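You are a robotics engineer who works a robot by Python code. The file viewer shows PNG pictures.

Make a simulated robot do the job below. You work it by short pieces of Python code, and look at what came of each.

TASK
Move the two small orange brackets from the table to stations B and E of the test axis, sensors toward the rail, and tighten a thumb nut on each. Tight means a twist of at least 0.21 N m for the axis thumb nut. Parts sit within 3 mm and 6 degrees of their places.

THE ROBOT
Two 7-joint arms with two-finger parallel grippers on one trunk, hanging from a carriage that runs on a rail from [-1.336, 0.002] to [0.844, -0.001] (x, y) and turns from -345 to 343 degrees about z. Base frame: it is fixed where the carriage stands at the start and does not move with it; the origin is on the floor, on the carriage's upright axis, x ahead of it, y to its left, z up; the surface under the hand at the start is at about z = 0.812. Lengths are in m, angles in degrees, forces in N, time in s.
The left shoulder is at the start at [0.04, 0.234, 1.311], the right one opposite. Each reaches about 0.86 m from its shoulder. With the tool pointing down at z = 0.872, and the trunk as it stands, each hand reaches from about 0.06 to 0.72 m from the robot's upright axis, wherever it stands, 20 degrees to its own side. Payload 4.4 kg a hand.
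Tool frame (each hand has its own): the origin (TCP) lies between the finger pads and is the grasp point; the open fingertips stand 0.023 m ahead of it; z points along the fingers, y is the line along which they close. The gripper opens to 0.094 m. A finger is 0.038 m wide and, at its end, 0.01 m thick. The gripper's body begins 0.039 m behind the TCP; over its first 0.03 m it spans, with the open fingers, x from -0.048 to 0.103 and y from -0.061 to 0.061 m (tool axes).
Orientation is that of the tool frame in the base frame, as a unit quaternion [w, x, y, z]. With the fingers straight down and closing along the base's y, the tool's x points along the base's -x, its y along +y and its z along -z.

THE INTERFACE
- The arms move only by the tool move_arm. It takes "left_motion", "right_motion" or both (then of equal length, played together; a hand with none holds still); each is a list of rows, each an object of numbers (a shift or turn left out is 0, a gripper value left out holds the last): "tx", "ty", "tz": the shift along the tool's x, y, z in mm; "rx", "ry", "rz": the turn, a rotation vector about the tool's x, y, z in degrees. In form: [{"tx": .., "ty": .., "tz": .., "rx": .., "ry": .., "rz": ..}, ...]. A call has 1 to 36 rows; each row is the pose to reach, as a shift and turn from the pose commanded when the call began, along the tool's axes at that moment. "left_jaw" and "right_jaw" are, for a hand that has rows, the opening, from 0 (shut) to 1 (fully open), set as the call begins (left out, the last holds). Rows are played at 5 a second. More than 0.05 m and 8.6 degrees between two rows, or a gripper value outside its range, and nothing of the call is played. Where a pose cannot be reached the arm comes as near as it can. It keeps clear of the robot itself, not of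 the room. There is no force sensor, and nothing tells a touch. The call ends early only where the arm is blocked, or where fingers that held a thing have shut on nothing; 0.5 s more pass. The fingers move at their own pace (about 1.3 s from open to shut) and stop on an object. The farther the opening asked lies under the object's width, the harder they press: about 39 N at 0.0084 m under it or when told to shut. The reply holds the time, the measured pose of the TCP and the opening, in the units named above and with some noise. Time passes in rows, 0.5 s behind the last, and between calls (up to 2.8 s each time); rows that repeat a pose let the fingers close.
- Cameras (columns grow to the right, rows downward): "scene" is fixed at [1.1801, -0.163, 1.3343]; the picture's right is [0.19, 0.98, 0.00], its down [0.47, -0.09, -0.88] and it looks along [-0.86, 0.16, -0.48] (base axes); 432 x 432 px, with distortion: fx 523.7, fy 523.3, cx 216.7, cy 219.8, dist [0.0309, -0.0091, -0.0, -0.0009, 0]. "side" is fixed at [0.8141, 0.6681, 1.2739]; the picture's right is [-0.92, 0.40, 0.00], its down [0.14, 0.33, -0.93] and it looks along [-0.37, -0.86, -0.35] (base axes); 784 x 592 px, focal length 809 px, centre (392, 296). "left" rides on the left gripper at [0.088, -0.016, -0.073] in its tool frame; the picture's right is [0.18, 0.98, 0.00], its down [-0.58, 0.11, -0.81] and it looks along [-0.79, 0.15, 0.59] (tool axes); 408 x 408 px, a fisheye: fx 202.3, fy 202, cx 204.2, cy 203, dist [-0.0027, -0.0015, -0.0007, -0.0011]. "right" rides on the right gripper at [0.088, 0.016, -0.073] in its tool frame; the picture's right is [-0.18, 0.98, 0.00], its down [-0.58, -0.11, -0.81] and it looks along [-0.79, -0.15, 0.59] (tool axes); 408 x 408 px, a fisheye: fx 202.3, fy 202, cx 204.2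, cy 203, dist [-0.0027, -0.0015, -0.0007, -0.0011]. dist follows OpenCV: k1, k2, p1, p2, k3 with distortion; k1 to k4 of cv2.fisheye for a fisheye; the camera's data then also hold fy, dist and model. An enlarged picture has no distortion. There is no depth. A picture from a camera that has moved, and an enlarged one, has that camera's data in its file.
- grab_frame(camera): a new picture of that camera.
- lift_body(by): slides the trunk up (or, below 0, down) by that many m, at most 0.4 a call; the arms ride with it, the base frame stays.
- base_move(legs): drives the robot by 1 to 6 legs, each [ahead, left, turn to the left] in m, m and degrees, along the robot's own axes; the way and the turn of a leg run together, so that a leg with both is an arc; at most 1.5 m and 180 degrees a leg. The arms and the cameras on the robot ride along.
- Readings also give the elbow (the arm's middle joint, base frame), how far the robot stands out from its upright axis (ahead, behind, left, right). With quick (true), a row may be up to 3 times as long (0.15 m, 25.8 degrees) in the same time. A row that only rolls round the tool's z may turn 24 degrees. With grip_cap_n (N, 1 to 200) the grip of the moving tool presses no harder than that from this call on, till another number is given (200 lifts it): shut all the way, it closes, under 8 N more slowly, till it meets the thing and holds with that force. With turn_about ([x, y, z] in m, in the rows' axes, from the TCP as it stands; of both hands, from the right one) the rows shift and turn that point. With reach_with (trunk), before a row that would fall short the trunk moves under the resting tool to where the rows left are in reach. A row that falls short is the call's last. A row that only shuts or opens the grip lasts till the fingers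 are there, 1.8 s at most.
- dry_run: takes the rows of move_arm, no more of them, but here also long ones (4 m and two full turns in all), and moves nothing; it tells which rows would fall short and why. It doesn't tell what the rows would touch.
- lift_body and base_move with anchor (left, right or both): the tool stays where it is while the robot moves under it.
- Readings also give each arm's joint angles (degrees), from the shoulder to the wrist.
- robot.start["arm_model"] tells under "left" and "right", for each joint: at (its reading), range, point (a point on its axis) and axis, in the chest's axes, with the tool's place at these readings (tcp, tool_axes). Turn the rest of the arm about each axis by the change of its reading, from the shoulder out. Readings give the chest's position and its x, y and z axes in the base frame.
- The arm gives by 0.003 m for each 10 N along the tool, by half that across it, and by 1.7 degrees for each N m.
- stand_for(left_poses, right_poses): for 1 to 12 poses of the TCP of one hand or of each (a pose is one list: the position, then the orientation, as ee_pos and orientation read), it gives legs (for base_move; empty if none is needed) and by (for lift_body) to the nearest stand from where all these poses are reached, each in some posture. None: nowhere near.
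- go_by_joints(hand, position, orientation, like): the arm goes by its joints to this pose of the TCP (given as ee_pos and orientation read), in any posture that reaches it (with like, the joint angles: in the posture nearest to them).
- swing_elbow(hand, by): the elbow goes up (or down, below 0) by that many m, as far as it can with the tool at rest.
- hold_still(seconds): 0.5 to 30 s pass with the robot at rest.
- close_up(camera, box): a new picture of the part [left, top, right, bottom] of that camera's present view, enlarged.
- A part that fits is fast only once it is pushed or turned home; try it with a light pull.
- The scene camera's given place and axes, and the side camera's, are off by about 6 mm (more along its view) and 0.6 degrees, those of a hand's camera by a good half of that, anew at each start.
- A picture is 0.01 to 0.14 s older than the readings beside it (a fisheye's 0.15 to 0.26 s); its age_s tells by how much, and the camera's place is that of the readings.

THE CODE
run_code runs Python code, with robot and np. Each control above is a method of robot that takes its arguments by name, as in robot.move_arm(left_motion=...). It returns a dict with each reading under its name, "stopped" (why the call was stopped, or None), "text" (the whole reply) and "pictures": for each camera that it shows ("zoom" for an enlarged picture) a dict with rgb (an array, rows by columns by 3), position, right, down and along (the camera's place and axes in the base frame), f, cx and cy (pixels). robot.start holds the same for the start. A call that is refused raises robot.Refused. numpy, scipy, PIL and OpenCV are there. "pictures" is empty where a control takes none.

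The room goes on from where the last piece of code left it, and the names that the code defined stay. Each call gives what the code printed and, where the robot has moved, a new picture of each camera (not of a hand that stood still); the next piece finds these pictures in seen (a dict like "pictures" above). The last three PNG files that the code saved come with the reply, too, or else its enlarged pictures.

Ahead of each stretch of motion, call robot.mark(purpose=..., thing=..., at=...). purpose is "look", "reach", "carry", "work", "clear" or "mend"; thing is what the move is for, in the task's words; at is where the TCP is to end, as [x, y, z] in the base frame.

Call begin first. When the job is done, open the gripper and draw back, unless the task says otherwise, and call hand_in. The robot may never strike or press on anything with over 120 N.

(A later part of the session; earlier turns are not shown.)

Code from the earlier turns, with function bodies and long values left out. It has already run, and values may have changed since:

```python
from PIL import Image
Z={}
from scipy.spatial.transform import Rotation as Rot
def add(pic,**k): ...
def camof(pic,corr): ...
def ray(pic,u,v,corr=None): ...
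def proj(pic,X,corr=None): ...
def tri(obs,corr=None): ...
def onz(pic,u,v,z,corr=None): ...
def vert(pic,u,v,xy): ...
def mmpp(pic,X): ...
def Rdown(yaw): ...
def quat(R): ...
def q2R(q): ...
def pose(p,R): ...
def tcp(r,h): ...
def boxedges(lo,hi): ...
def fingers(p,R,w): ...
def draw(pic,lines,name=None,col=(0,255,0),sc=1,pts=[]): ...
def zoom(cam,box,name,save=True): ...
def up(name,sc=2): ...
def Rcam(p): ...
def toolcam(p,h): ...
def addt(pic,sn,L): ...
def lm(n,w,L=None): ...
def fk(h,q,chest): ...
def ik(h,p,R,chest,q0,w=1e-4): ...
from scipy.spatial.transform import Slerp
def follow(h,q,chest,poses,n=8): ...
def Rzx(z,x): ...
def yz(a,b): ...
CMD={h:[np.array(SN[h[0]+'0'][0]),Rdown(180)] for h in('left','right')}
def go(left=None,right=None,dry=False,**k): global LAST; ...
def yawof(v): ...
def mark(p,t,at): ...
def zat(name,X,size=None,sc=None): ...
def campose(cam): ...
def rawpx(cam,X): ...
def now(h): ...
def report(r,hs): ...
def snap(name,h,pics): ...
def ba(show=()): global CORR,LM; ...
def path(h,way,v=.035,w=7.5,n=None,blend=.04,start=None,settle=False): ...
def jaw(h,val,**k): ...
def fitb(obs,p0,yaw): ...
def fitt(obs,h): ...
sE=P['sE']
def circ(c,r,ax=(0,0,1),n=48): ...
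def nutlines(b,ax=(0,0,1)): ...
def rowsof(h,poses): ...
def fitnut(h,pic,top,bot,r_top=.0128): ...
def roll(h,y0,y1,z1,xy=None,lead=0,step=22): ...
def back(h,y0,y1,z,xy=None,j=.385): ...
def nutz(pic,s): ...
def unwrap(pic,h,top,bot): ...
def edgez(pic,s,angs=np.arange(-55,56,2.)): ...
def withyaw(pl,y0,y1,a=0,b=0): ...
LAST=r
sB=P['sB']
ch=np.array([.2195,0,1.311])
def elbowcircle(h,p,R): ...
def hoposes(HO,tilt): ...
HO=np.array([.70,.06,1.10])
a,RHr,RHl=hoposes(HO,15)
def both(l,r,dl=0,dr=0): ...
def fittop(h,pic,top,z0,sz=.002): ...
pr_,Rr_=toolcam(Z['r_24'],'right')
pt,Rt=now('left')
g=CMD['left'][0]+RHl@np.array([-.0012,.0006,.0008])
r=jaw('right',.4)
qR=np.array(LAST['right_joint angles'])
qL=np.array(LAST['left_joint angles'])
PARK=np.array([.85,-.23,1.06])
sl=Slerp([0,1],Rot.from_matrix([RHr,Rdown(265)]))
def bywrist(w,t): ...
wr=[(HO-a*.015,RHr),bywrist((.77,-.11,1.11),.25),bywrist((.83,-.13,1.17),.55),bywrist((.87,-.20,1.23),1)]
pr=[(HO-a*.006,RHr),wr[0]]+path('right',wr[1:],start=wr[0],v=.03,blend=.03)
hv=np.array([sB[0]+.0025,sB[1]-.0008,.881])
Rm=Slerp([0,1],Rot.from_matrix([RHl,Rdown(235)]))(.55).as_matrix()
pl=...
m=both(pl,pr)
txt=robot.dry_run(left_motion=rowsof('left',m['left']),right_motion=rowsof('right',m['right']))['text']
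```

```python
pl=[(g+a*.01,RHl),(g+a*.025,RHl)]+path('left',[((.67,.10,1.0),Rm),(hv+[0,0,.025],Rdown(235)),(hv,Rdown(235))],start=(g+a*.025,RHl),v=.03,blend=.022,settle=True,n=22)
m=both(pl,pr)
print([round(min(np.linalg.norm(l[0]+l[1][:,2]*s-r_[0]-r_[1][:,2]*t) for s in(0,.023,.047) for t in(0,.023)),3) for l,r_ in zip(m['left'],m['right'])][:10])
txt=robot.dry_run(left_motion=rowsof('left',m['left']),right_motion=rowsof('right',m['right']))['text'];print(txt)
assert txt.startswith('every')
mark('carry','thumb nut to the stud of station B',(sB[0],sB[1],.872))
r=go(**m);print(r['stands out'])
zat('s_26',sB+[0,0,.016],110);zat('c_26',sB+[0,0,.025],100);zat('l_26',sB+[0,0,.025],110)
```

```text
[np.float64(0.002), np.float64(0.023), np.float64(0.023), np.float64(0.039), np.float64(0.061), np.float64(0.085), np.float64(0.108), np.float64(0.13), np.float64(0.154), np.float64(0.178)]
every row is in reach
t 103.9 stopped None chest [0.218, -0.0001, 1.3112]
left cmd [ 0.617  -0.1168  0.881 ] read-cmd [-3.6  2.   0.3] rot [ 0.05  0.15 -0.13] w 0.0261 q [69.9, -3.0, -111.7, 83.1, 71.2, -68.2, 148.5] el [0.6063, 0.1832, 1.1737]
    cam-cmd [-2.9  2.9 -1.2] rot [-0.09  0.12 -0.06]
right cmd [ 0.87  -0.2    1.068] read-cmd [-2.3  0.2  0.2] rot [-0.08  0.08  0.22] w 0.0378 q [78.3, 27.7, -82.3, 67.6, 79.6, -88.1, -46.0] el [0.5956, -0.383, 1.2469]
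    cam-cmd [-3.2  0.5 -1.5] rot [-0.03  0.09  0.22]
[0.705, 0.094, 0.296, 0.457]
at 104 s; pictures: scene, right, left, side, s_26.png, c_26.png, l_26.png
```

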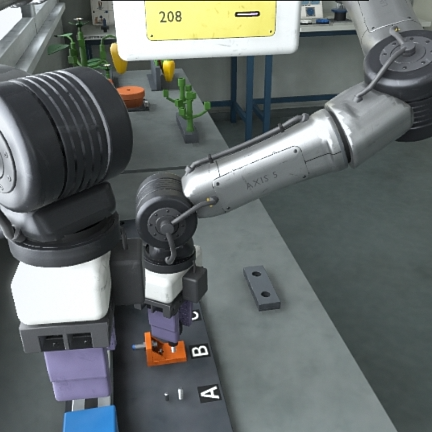

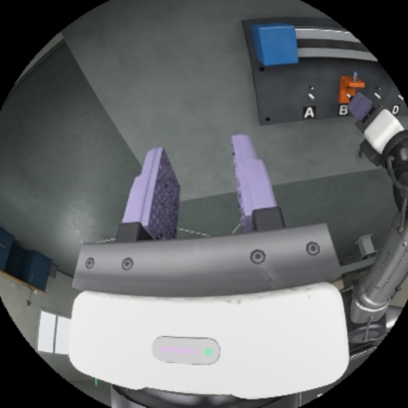

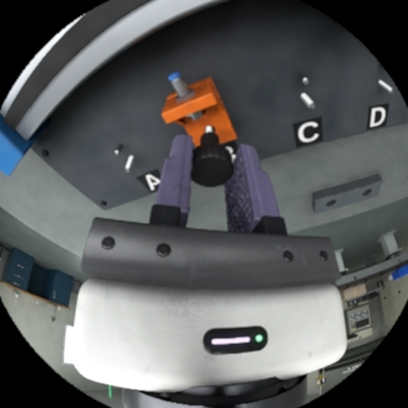

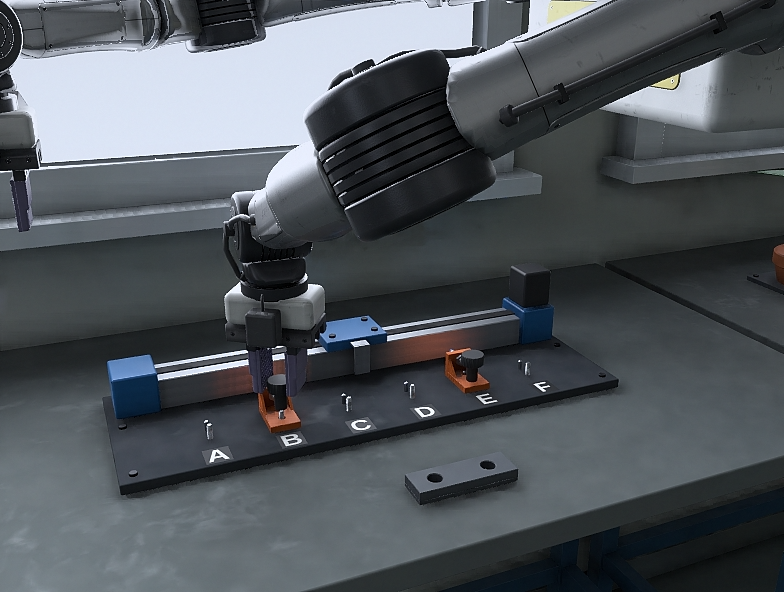

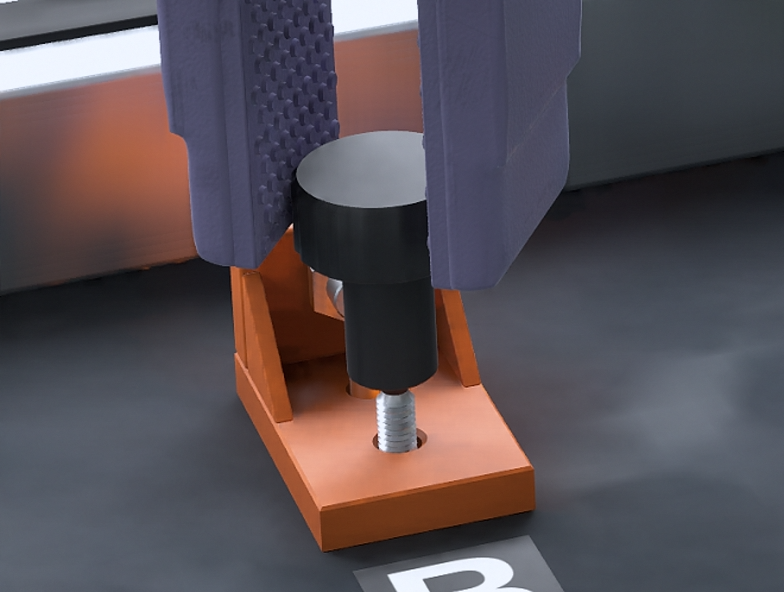

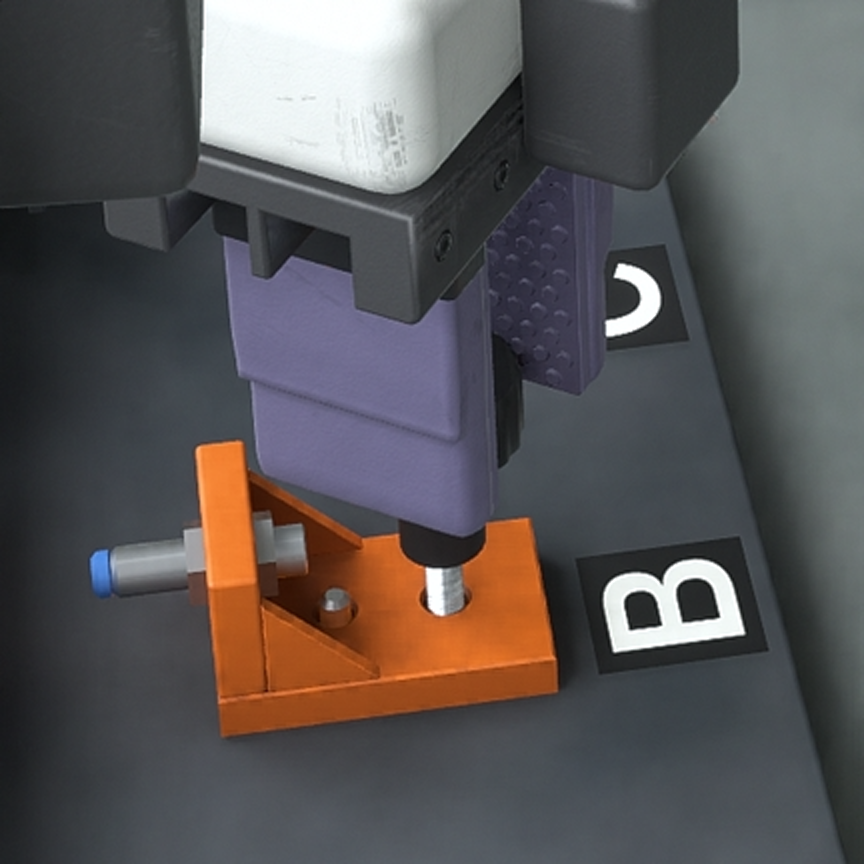

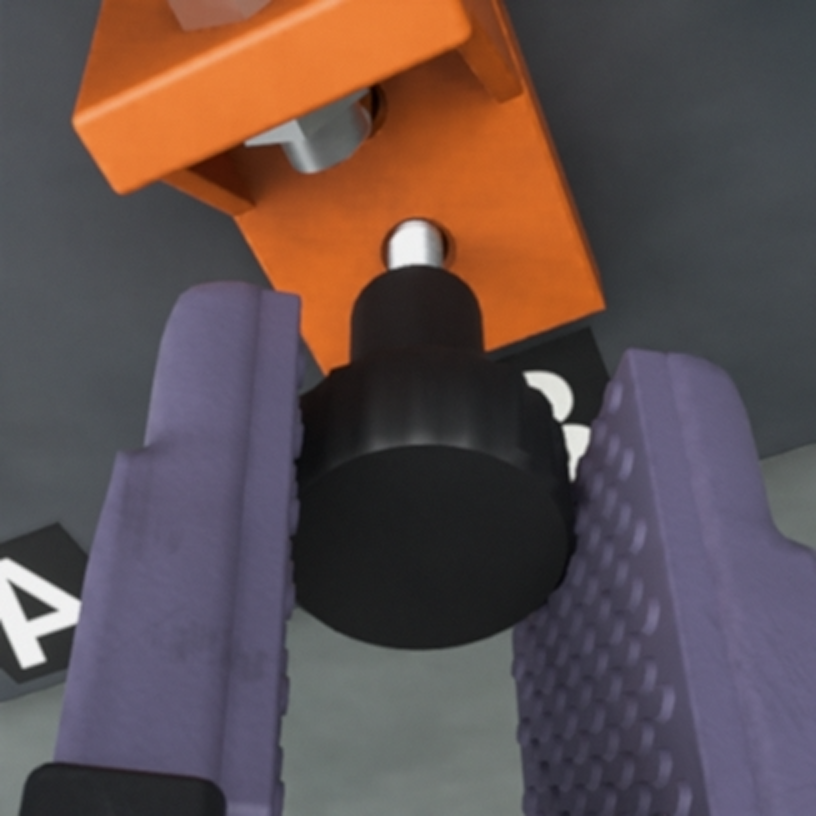

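```python
bot=tri([('s_26',392.5,369.3),('c_26',443,539)]);print(bot,sB);d=sB-bot[0]
assert np.abs(d[:2]).max()<.0015
p=CMD['left'][0]+[d[0],d[1],0];zs=p[2]-(bot[0][2]-.8259)
go(left=path('left',[(p-[0,0,.002],Rdown(235)),((p[0],p[1],zs),Rdown(235))],n=4,blend=.001))
zat('s_27',sB+[0,0,.012],100);nutz('s_27',sB);zat('c_27',sB+[0,0,.025],100)
print(robot.dry_run(left_motion=rowsof('left',roll('left',235,-70,zs-.0023)))['text'])
```

```text
(array([ 0.6148, -0.1158,  0.833 ]), array([0.0745, 0.0745])) [ 0.6145 -0.116   0.8293]
t 104.8 stopped None chest [0.218, -0.0002, 1.3112]
left cmd [ 0.6168 -0.1169  0.8739] read-cmd [-3.2  0.5  0.5] rot [-0.15  0.05 -0.23] w 0.0261 q [69.2, -3.2, -111.9, 82.2, 70.8, -67.8, 148.2] el [0.6043, 0.1855, 1.1699]
    cam-cmd [-0.3  1.5  0.5] rot [-0.16  0.06 -0.12]
s_27 nut bottom [827.06 827.   826.58 826.62] 826.81
every row is in reach
at 105 s; pictures: scene, left, side, s_27.png, c_27.png
```

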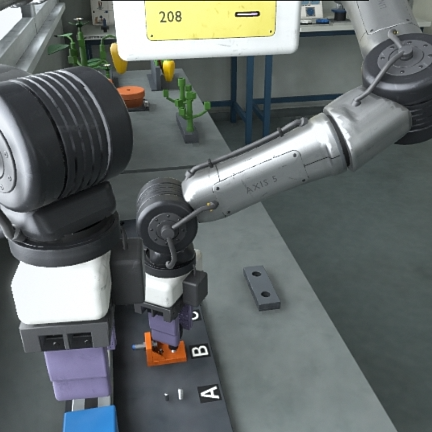

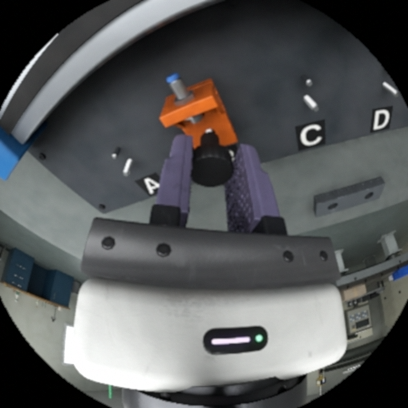

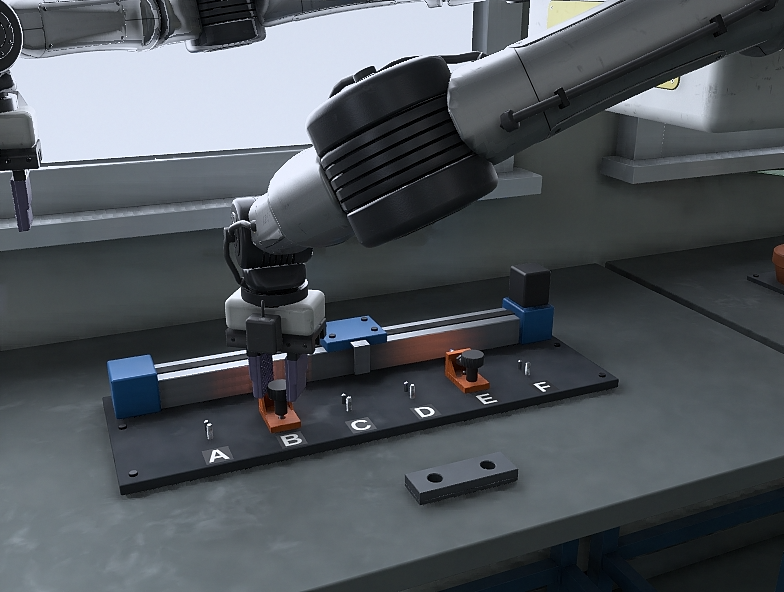

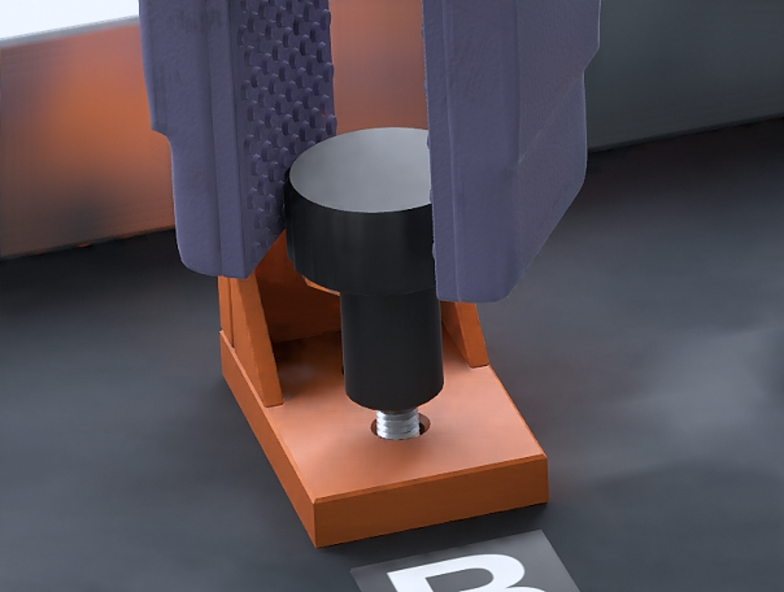

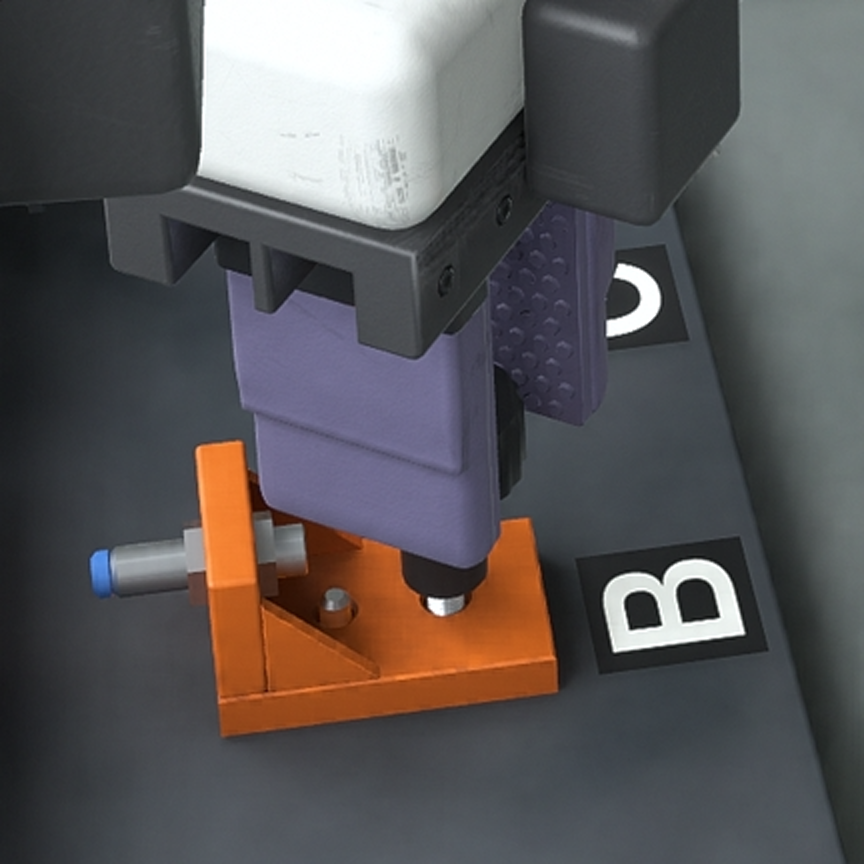

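```python
mark('work','thumb nut at station B',(sB[0],sB[1],.870))
r=go(left=roll('left',235,-70,.8706,lead=.0023,xy=(.6166,-.1171)))
zat('s_28',sB+[0,0,.012],100);z28=nutz('s_28',sB);zat('c_28',sB+[0,0,.025],100);zat('l_28',sB+[0,0,.02],110)
```

```text
t 108.2 stopped None chest [0.2186, -0.0002, 1.3104]
left cmd [ 0.6166 -0.1171  0.8706] read-cmd [-3.   2.3  0.8] rot [ 0.16  0.03 -0.21] w 0.0261 q [77.3, -7.6, -123.3, 82.0, 80.2, -57.7, -153.8] el [0.6153, 0.1556, 1.2118]
    cam-cmd [-1.3  2.9  1.1] rot [-0.01  0.13 -0.16]
s_28 nut bottom [823.88 823.82 823.76 823.8 ] 823.81
at 108 s; pictures: scene, left, side, s_28.png, c_28.png, l_28.png
```

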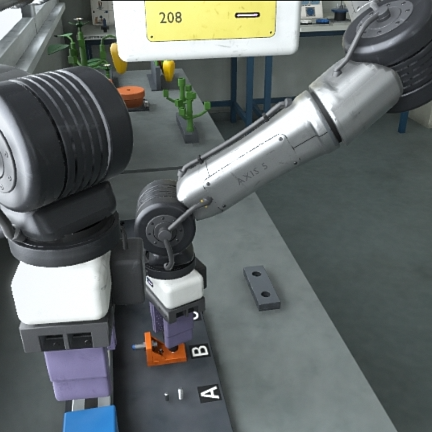

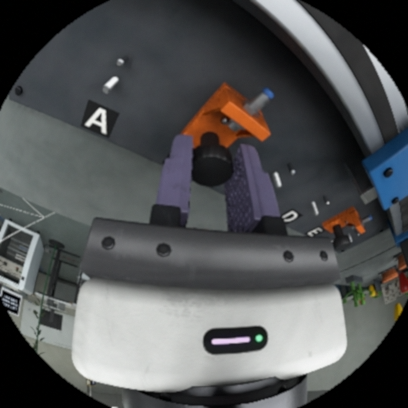

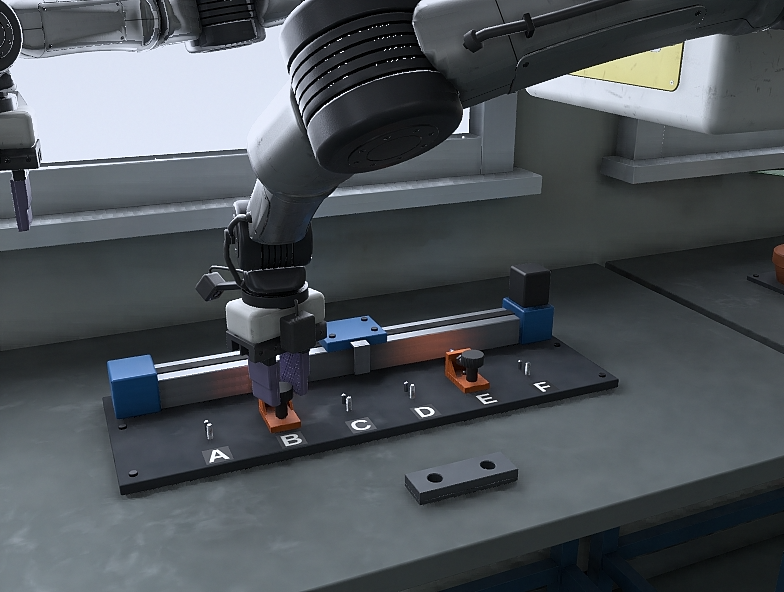

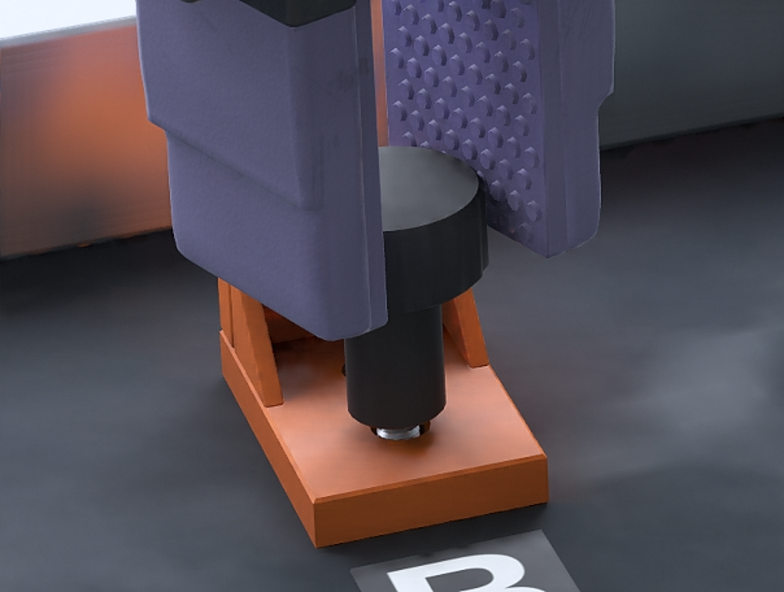

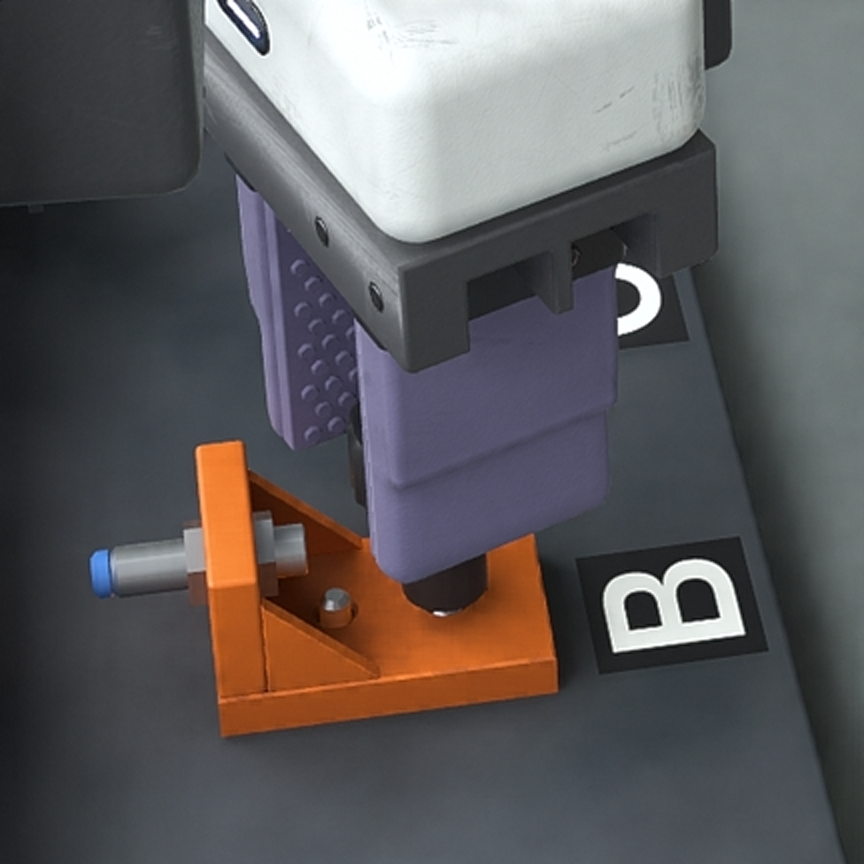

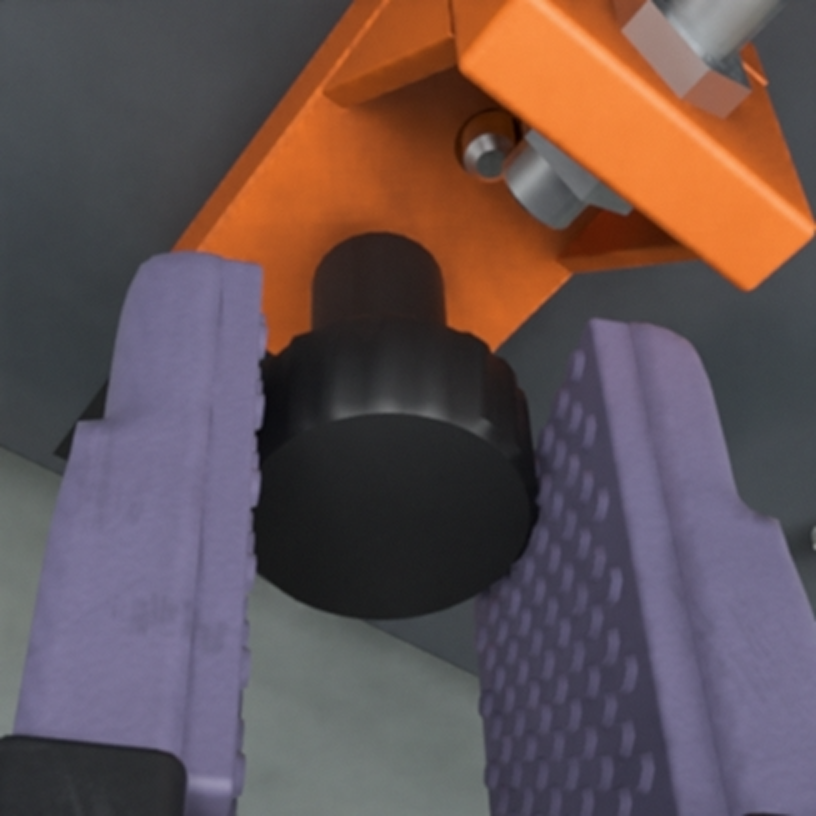

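```python
zprev=z28
for i in(29,30,31):
    r=back('left',-70,238,.8714,xy=(.6160,-.1176))
    if r['stopped']:break
    jaw('left',0,grip_cap_n=20)
    r=go(left=roll('left',238,-70,.8705,xy=(.6167,-.1176)))
    zat('s_%d'%i,sB+[0,0,.012],100);z=nutz('s_%d'%i,sB)
    if r['stopped'] or zprev-z<.0007:break
    zprev=z
zat('c_31',sB+[0,0,.025],100)
```

```text
t 112.1 stopped None chest [0.2184, -0.001, 1.3105]
left cmd [ 0.616  -0.1176  0.8714] read-cmd [-3.5  1.6  0. ] rot [-0.17  0.3   0.15] w 0.0362 q [52.1, 0.1, -90.0, 81.9, 52.7, -84.7, 141.8] el [0.5532, 0.2018, 1.0815]
    cam-cmd [-2.6  1.9 -0.9] rot [-0.17  0.35  0.14]
t 113.2 stopped None chest [0.2188, -0.0012, 1.3105]
left cmd [ 0.616  -0.1176  0.8714] read-cmd [-3.2  1.4 -0.1] rot [0.1  0.06 0.05] w 0.0264 q [52.1, -0.1, -90.2, 81.8, 52.5, -85.0, 142.0] el [0.5532, 0.2018, 1.0815]
    cam-cmd [-1.6  2.4 -1.1] rot [0.02 0.03 0.16]
t 116.8 stopped None chest [0.2163, 0.0004, 1.3109]
left cmd [ 0.6167 -0.1176  0.8705] read-cmd [-3.4  0.8 -1.2] rot [ 0.    0.   -0.05] w 0.0261 q [76.9, -7.5, -122.9, 81.8, 79.7, -57.9, -153.8] el [0.6154, 0.1611, 1.2109]
    cam-cmd [-1.7  1.9 -1.4] rot [-0.04 -0.09 -0.01]
s_29 nut bottom [823.08 823.   822.94 822.92] 822.98
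t 120.9 stopped None chest [0.2183, -0.0011, 1.3108]
left cmd [ 0.616  -0.1176  0.8714] read-cmd [-3.9  0.7 -1.4] rot [-0.11  0.2   0.31] w 0.0363 q [52.3, -0.1, -90.4, 81.8, 52.8, -84.7, 142.2] el [0.5549, 0.2037, 1.0819]
    cam-cmd [-2.2  1.6 -0.4] rot [-0.12  0.19  0.29]
t 122.0 stopped None chest [0.2184, -0.0012, 1.3108]
left cmd [ 0.616  -0.1176  0.8714] read-cmd [-3.4  0.4 -1.4] rot [-0.11  0.2  -0.1 ] w 0.0267 q [52.3, -0.2, -90.5, 81.8, 52.8, -84.6, 141.9] el [0.5549, 0.2037, 1.0819]
    cam-cmd [-1.7  1.4 -0.1] rot [-0.03  0.18 -0.06]
t 125.4 stopped None chest [0.2187, -0.0012, 1.3104]
left cmd [ 0.6167 -0.1176  0.8705] read-cmd [-2.3  0.5 -1.7] rot [ 0.07  0.09 -0.05] w 0.0267 q [77.2, -8.0, -123.6, 81.4, 80.4, -57.3, -153.9] el [0.615, 0.1581, 1.2137]
    cam-cmd [-2.   1.8  0.1] rot [ 0.03  0.04 -0.08]
s_30 nut bottom [822.18 820.08 822.06 822.1 ] 821.6
t 129.5 stopped None chest [0.2184, -0.0008, 1.3099]
left cmd [ 0.616  -0.1176  0.8714] read-cmd [-3.1  1.   0.6] rot [-0.07  0.36  0.15] w 0.0367 q [52.8, 0.0, -90.8, 81.9, 53.5, -84.4, 142.3] el [0.5551, 0.2018, 1.0844]
    cam-cmd [-2.1  2.   0.4] rot [-0.24  0.39  0.26]
t 130.6 stopped None chest [0.2185, -0.0008, 1.3099]
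left cmd [ 0.616  -0.1176  0.8714] read-cmd [-3.1  1.   0.6] rot [-0.01  0.26 -0.1 ] w 0.0265 q [52.9, -0.1, -90.9, 81.9, 53.5, -84.4, 142.1] el [0.5551, 0.2018, 1.0844]
    cam-cmd [-1.9  1.7 -0.5] rot [-0.04  0.34 -0.1 ]
t 134.0 stopped None chest [0.2189, -0.0008, 1.3095]
left cmd [ 0.6167 -0.1176  0.8705] read-cmd [-2.4  1.7  1.1] rot [ 0.16  0.03 -0.05] w 0.0265 q [77.6, -8.0, -123.9, 81.8, 80.8, -57.0, -153.6] el [0.6122, 0.1555, 1.2137]
    cam-cmd [-2.8  2.   1.2] rot [ 0.09  0.08 -0.04]
s_31 nut bottom [819.98 819.84 821.24 821.22] 820.57
at 134 s; pictures: scene, side, s_30.png, s_31.png, c_31.png
```

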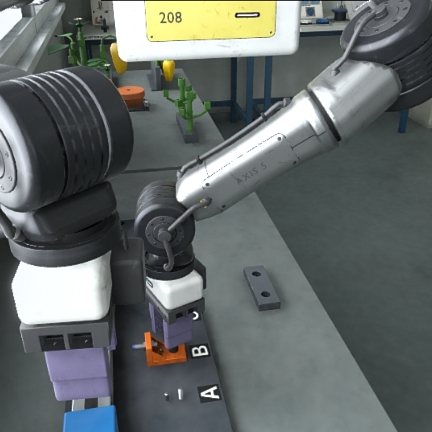

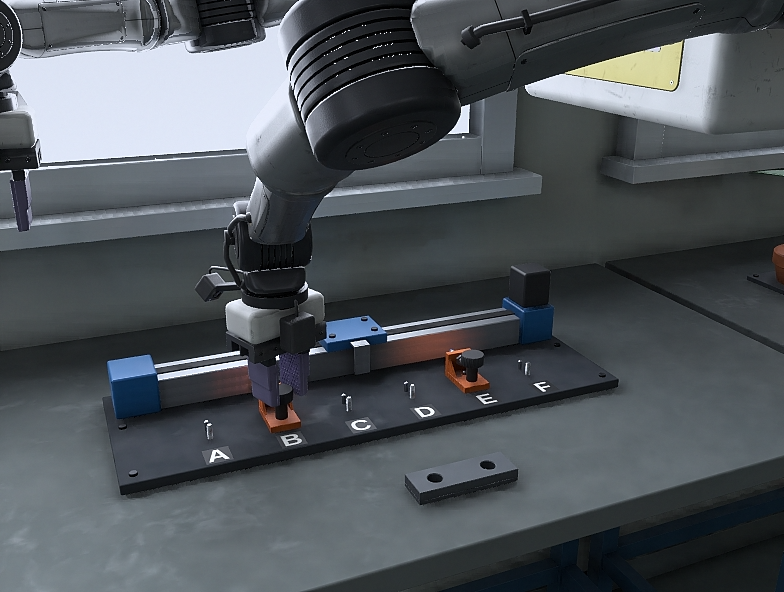

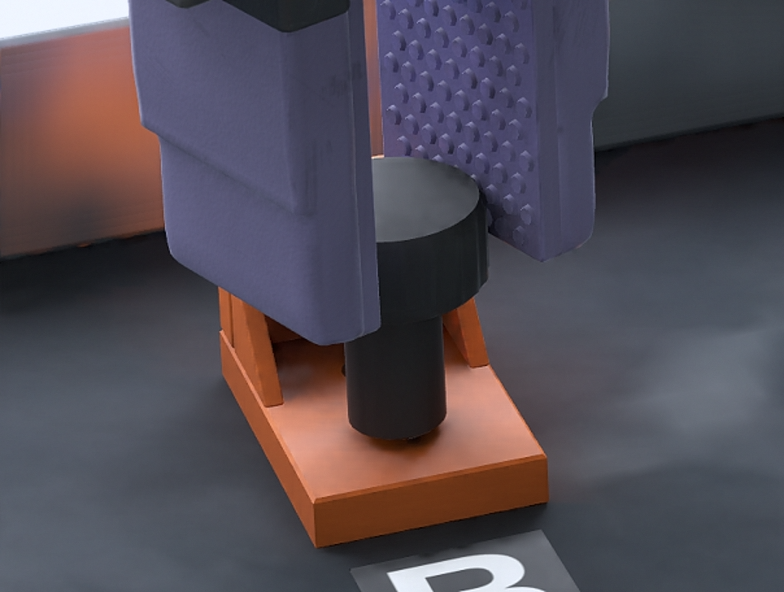

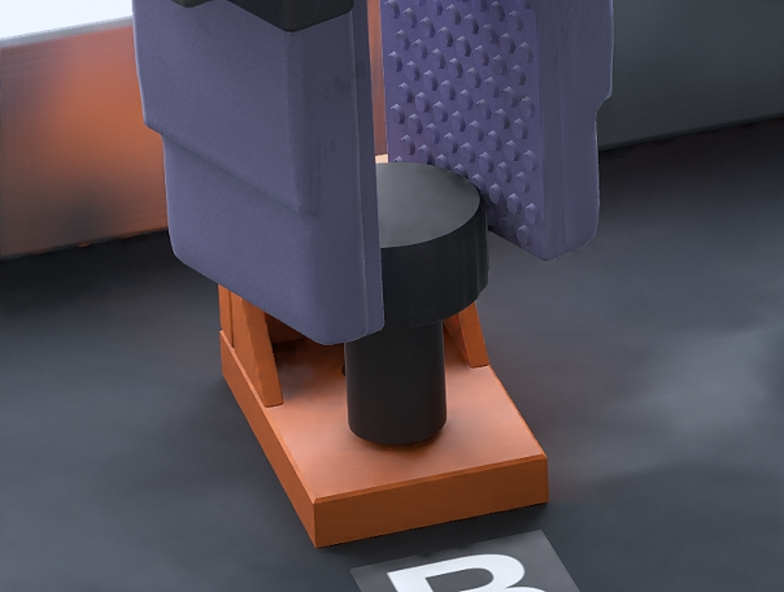

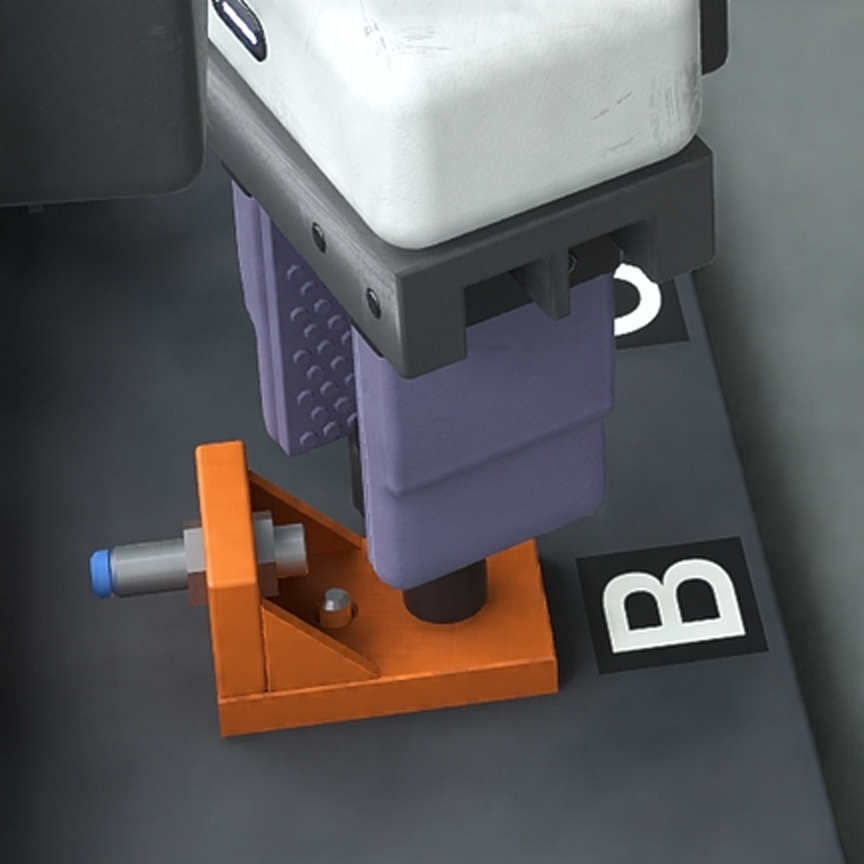

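```python
back('left',-70,238,.8708,xy=(.6162,-.1176))
jaw('left',0,grip_cap_n=20)
r=go(left=roll('left',238,-15,.8701,xy=(.6166,-.1176)))
zat('s_32',sB+[0,0,.012],100);nutz('s_32',sB);zat('c_32',sB+[0,0,.025],72);zat('l_32',sB+[0,0,.02],90)
r=go(left=[tuple(CMD['left'])]+roll('left',-15,-42,.8701,step=6),left_jaw=0,grip_cap_n=200)
zat('s_33',sB+[0,0,.012],100);nutz('s_33',sB);zat('l_33',sB+[0,0,.02],90);zat('c_33',sB+[0,0,.025],72)
Image.fromarray(np.hstack([Z['s_32']['rgb'][:,150:650],Z['s_33']['rgb'][:,150:650]])).save('cmp_s.png')
Image.fromarray(np.hstack([Z['c_32']['rgb'][200:800,150:750],Z['c_33']['rgb'][200:800,150:750]])).save('cmp_c.png')
Image.fromarray(np.hstack([Z['l_32']['rgb'][100:700,100:700],Z['l_33']['rgb'][100:700,100:700]])).save('cmp_l.png')
```

```text
t 137.9 stopped None chest [0.2185, -0.0008, 1.3097]
left cmd [ 0.6162 -0.1176  0.8708] read-cmd [-2.6  1.4 -0.4] rot [-0.27  0.25  0.15] w 0.0354 q [53.2, 0.1, -91.4, 82.1, 53.8, -84.0, 142.8] el [0.5612, 0.2012, 1.0815]
    cam-cmd [-2.8  2.8  0.9] rot [-0.12  0.25  0.28]
t 138.9 stopped None chest [0.2185, -0.0008, 1.3097]
left cmd [ 0.6162 -0.1176  0.8708] read-cmd [-3.   0.9 -0.1] rot [-0.21  0.14 -0.1 ] w 0.0264 q [53.2, 0.0, -91.4, 81.9, 53.8, -83.9, 142.4] el [0.5562, 0.2006, 1.0854]
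    cam-cmd [-1.8  1.6 -0.2] rot [-0.18  0.25 -0.05]
t 141.9 stopped None chest [0.2186, -0.0005, 1.3101]
left cmd [ 0.6166 -0.1176  0.8701] read-cmd [-2.3  1.4  1.5] rot [ 0.11 -0.01  0.07] w 0.0269 q [75.0, -6.5, -120.5, 81.7, 77.5, -60.2, -99.1] el [0.6122, 0.163, 1.1998]
    cam-cmd [-3.5  2.  -0.3] rot [ 0.02 -0.09  0.15]
s_32 nut bottom [820.64 820.66 820.6  820.58] 820.62
t 143.5 stopped None chest [0.2184, -0.0008, 1.31]
left cmd [ 0.6166 -0.1176  0.8701] read-cmd [-2.2  1.3  1.4] rot [0.   0.   0.67] w 0.0258 q [76.2, -7.1, -122.1, 81.7, 78.9, -58.7, -125.1] el [0.6129, 0.1627, 1.2057]
    cam-cmd [-3.   1.8 -1. ] rot [-0.04 -0.03  0.86]
s_33 nut bottom [820.7  820.66 820.6  820.58] 820.63
at 144 s; pictures: scene, left, side, cmp_s.png, cmp_c.png, cmp_l.png
```

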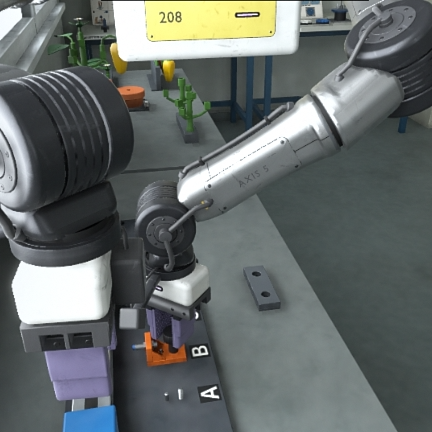

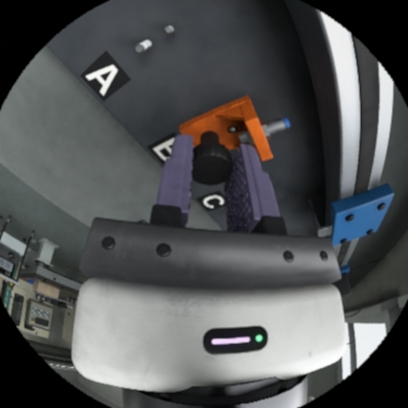

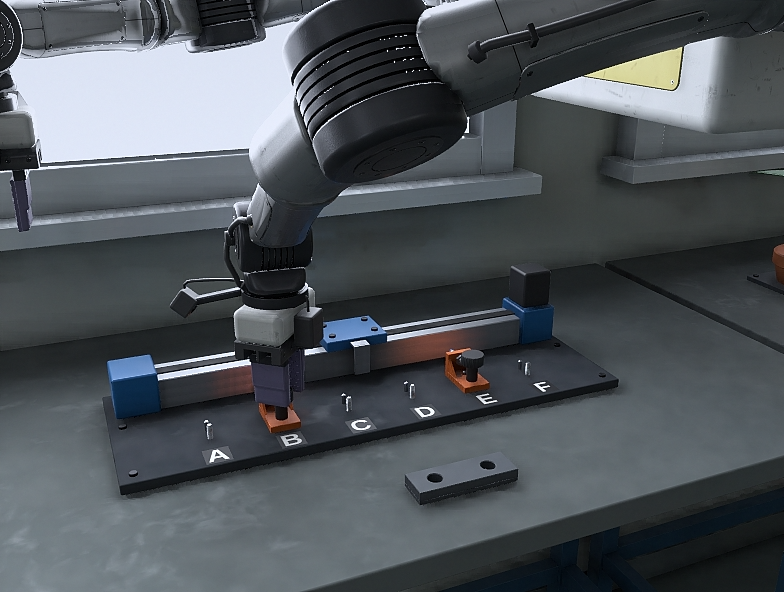

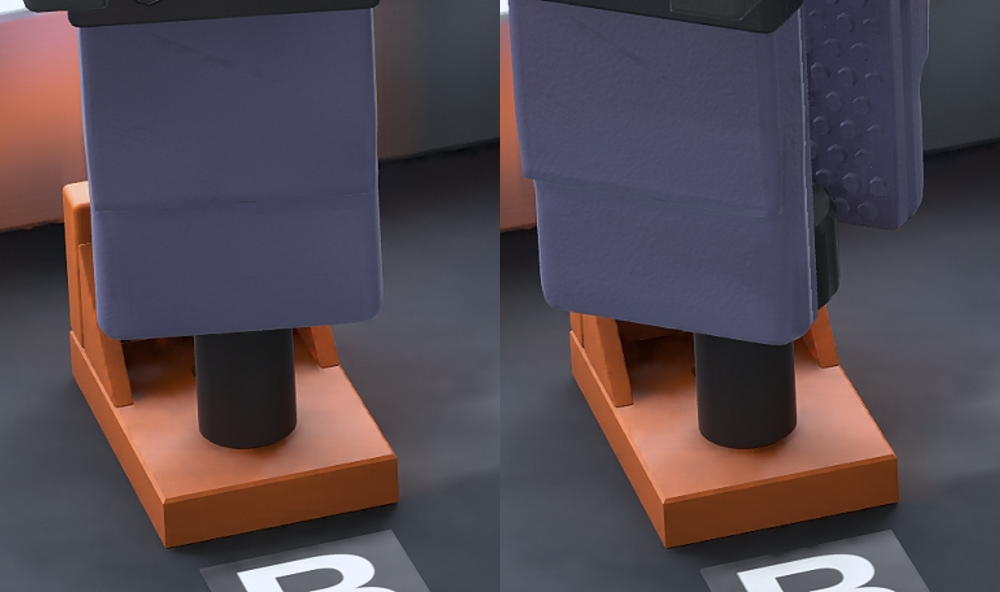

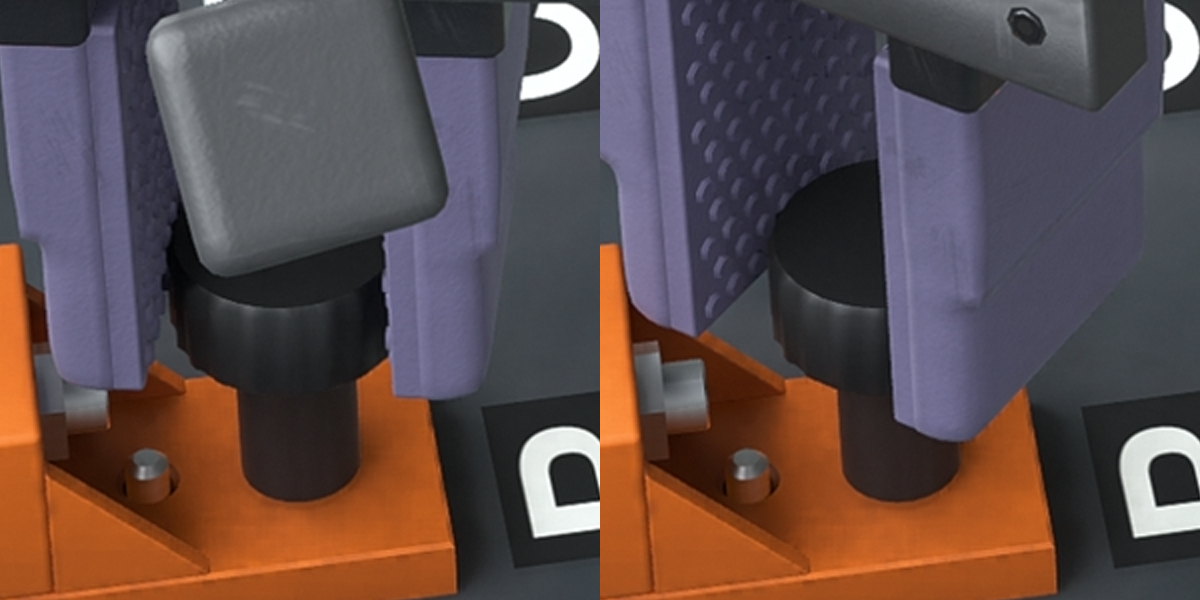

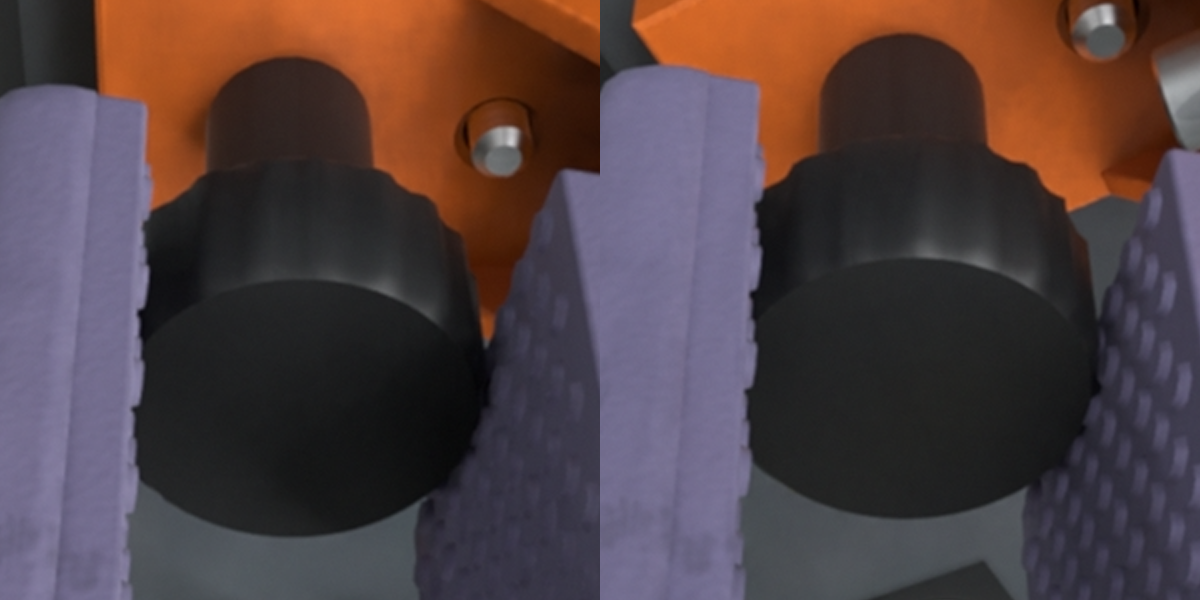

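```python
p,R=CMD['left'];end=p+[0,.10,.14]
mark('clear','thumb nut at station B',end)
jaw('left',.5)
pl=path('left',[(p+[0,0,.05],R),(end,R)],v=.03,blend=.025,settle=True)
txt=robot.dry_run(left_motion=rowsof('left',pl))['text'];print(txt)
assert txt.startswith('every')
go(left=pl)
zat('s_fB',sB+[0,-.008,.008],110);zat('s_fE',sE+[0,-.008,.008],110);zat('c_fB',sB+[0,-.015,.01],90)
nutz('s_fB',sB);nutz('s_fE',sE)
```

```text
t 144.3 stopped None chest [0.2185, -0.0008, 1.31]
left cmd [ 0.6166 -0.1176  0.8701] read-cmd [-2.2  1.3  1.4] rot [ 0.   0.  -0.2] w 0.0466 q [76.2, -7.1, -122.1, 81.7, 78.9, -58.7, -126.2] el [0.6113, 0.1618, 1.2069]
    cam-cmd [-1.9  3.2 -0.6] rot [ 0.15  0.08 -0.23]
every row is in reach
t 146.7 stopped None chest [0.2172, -0.0005, 1.3102]
left cmd [ 0.6166 -0.0176  1.0101] read-cmd [-2.3  0.3  1. ] rot [ 0.   0.  -0.2] w 0.0466 q [94.0, 10.5, -117.7, 109.7, 84.2, -63.4, -122.5] el [0.6295, 0.2735, 1.3213]
    cam-cmd [-2.5  2.2 -0.8] rot [ 0.06 -0.08 -0.2 ]
s_fB nut bottom [820.64 820.6  820.7  820.64] 820.64
s_fE nut bottom [820.68 820.54 820.72 820.62] 820.64
at 147 s; pictures: scene, left, side, s_fB.png, s_fE.png, c_fB.png
```

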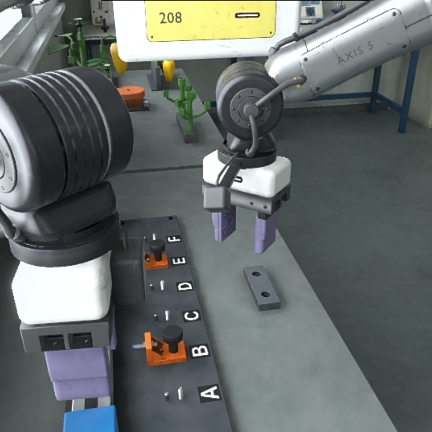

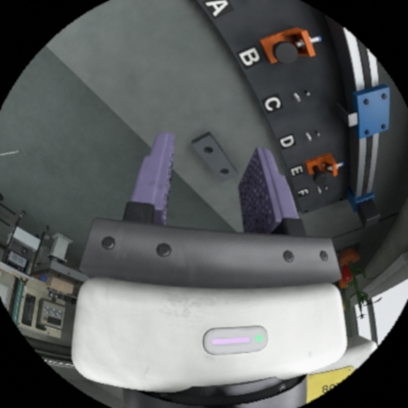

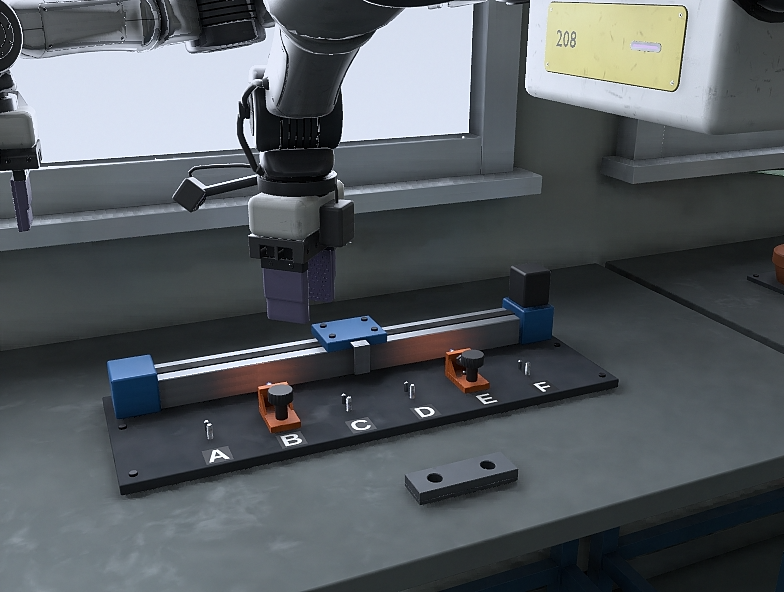

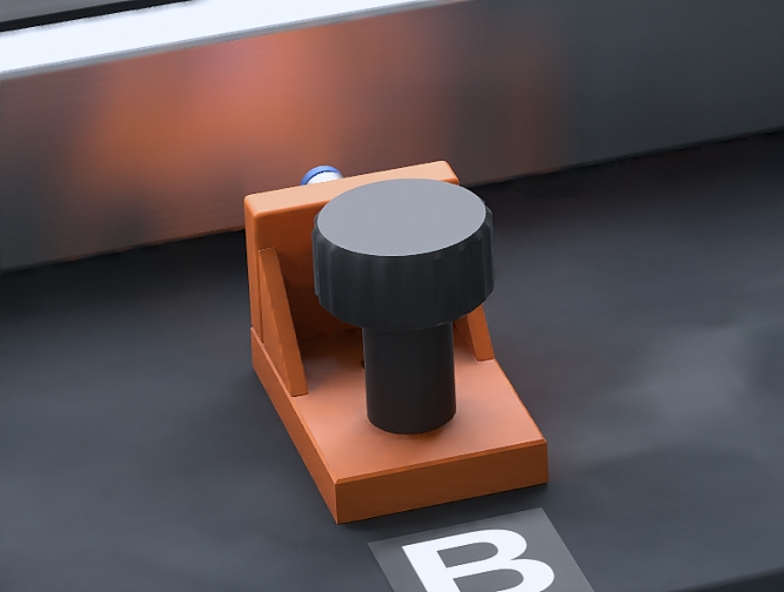

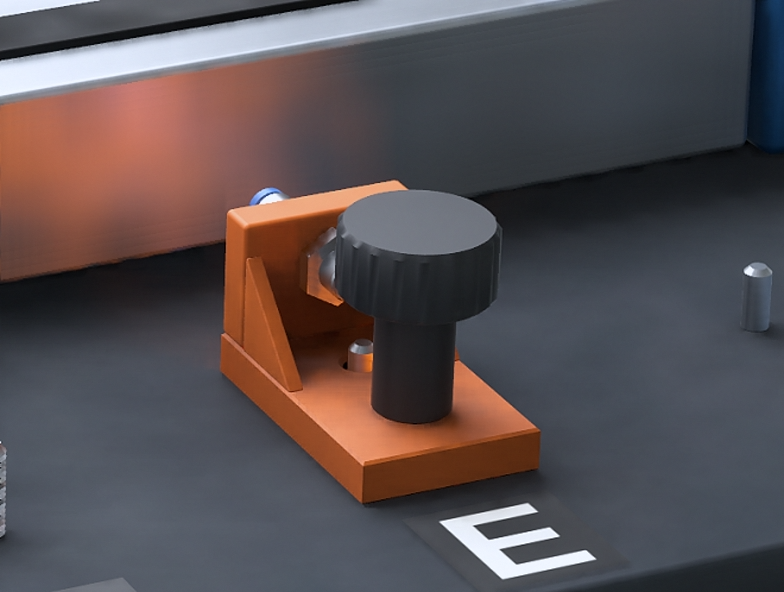

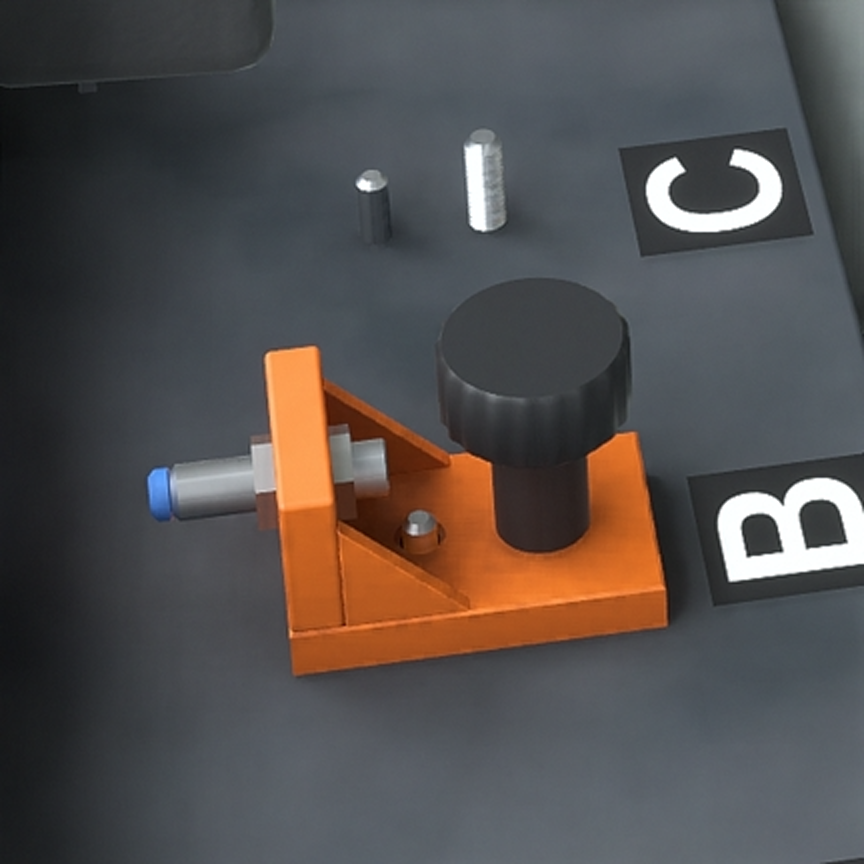

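Request:
hand_in()

```text
Handed in.
```

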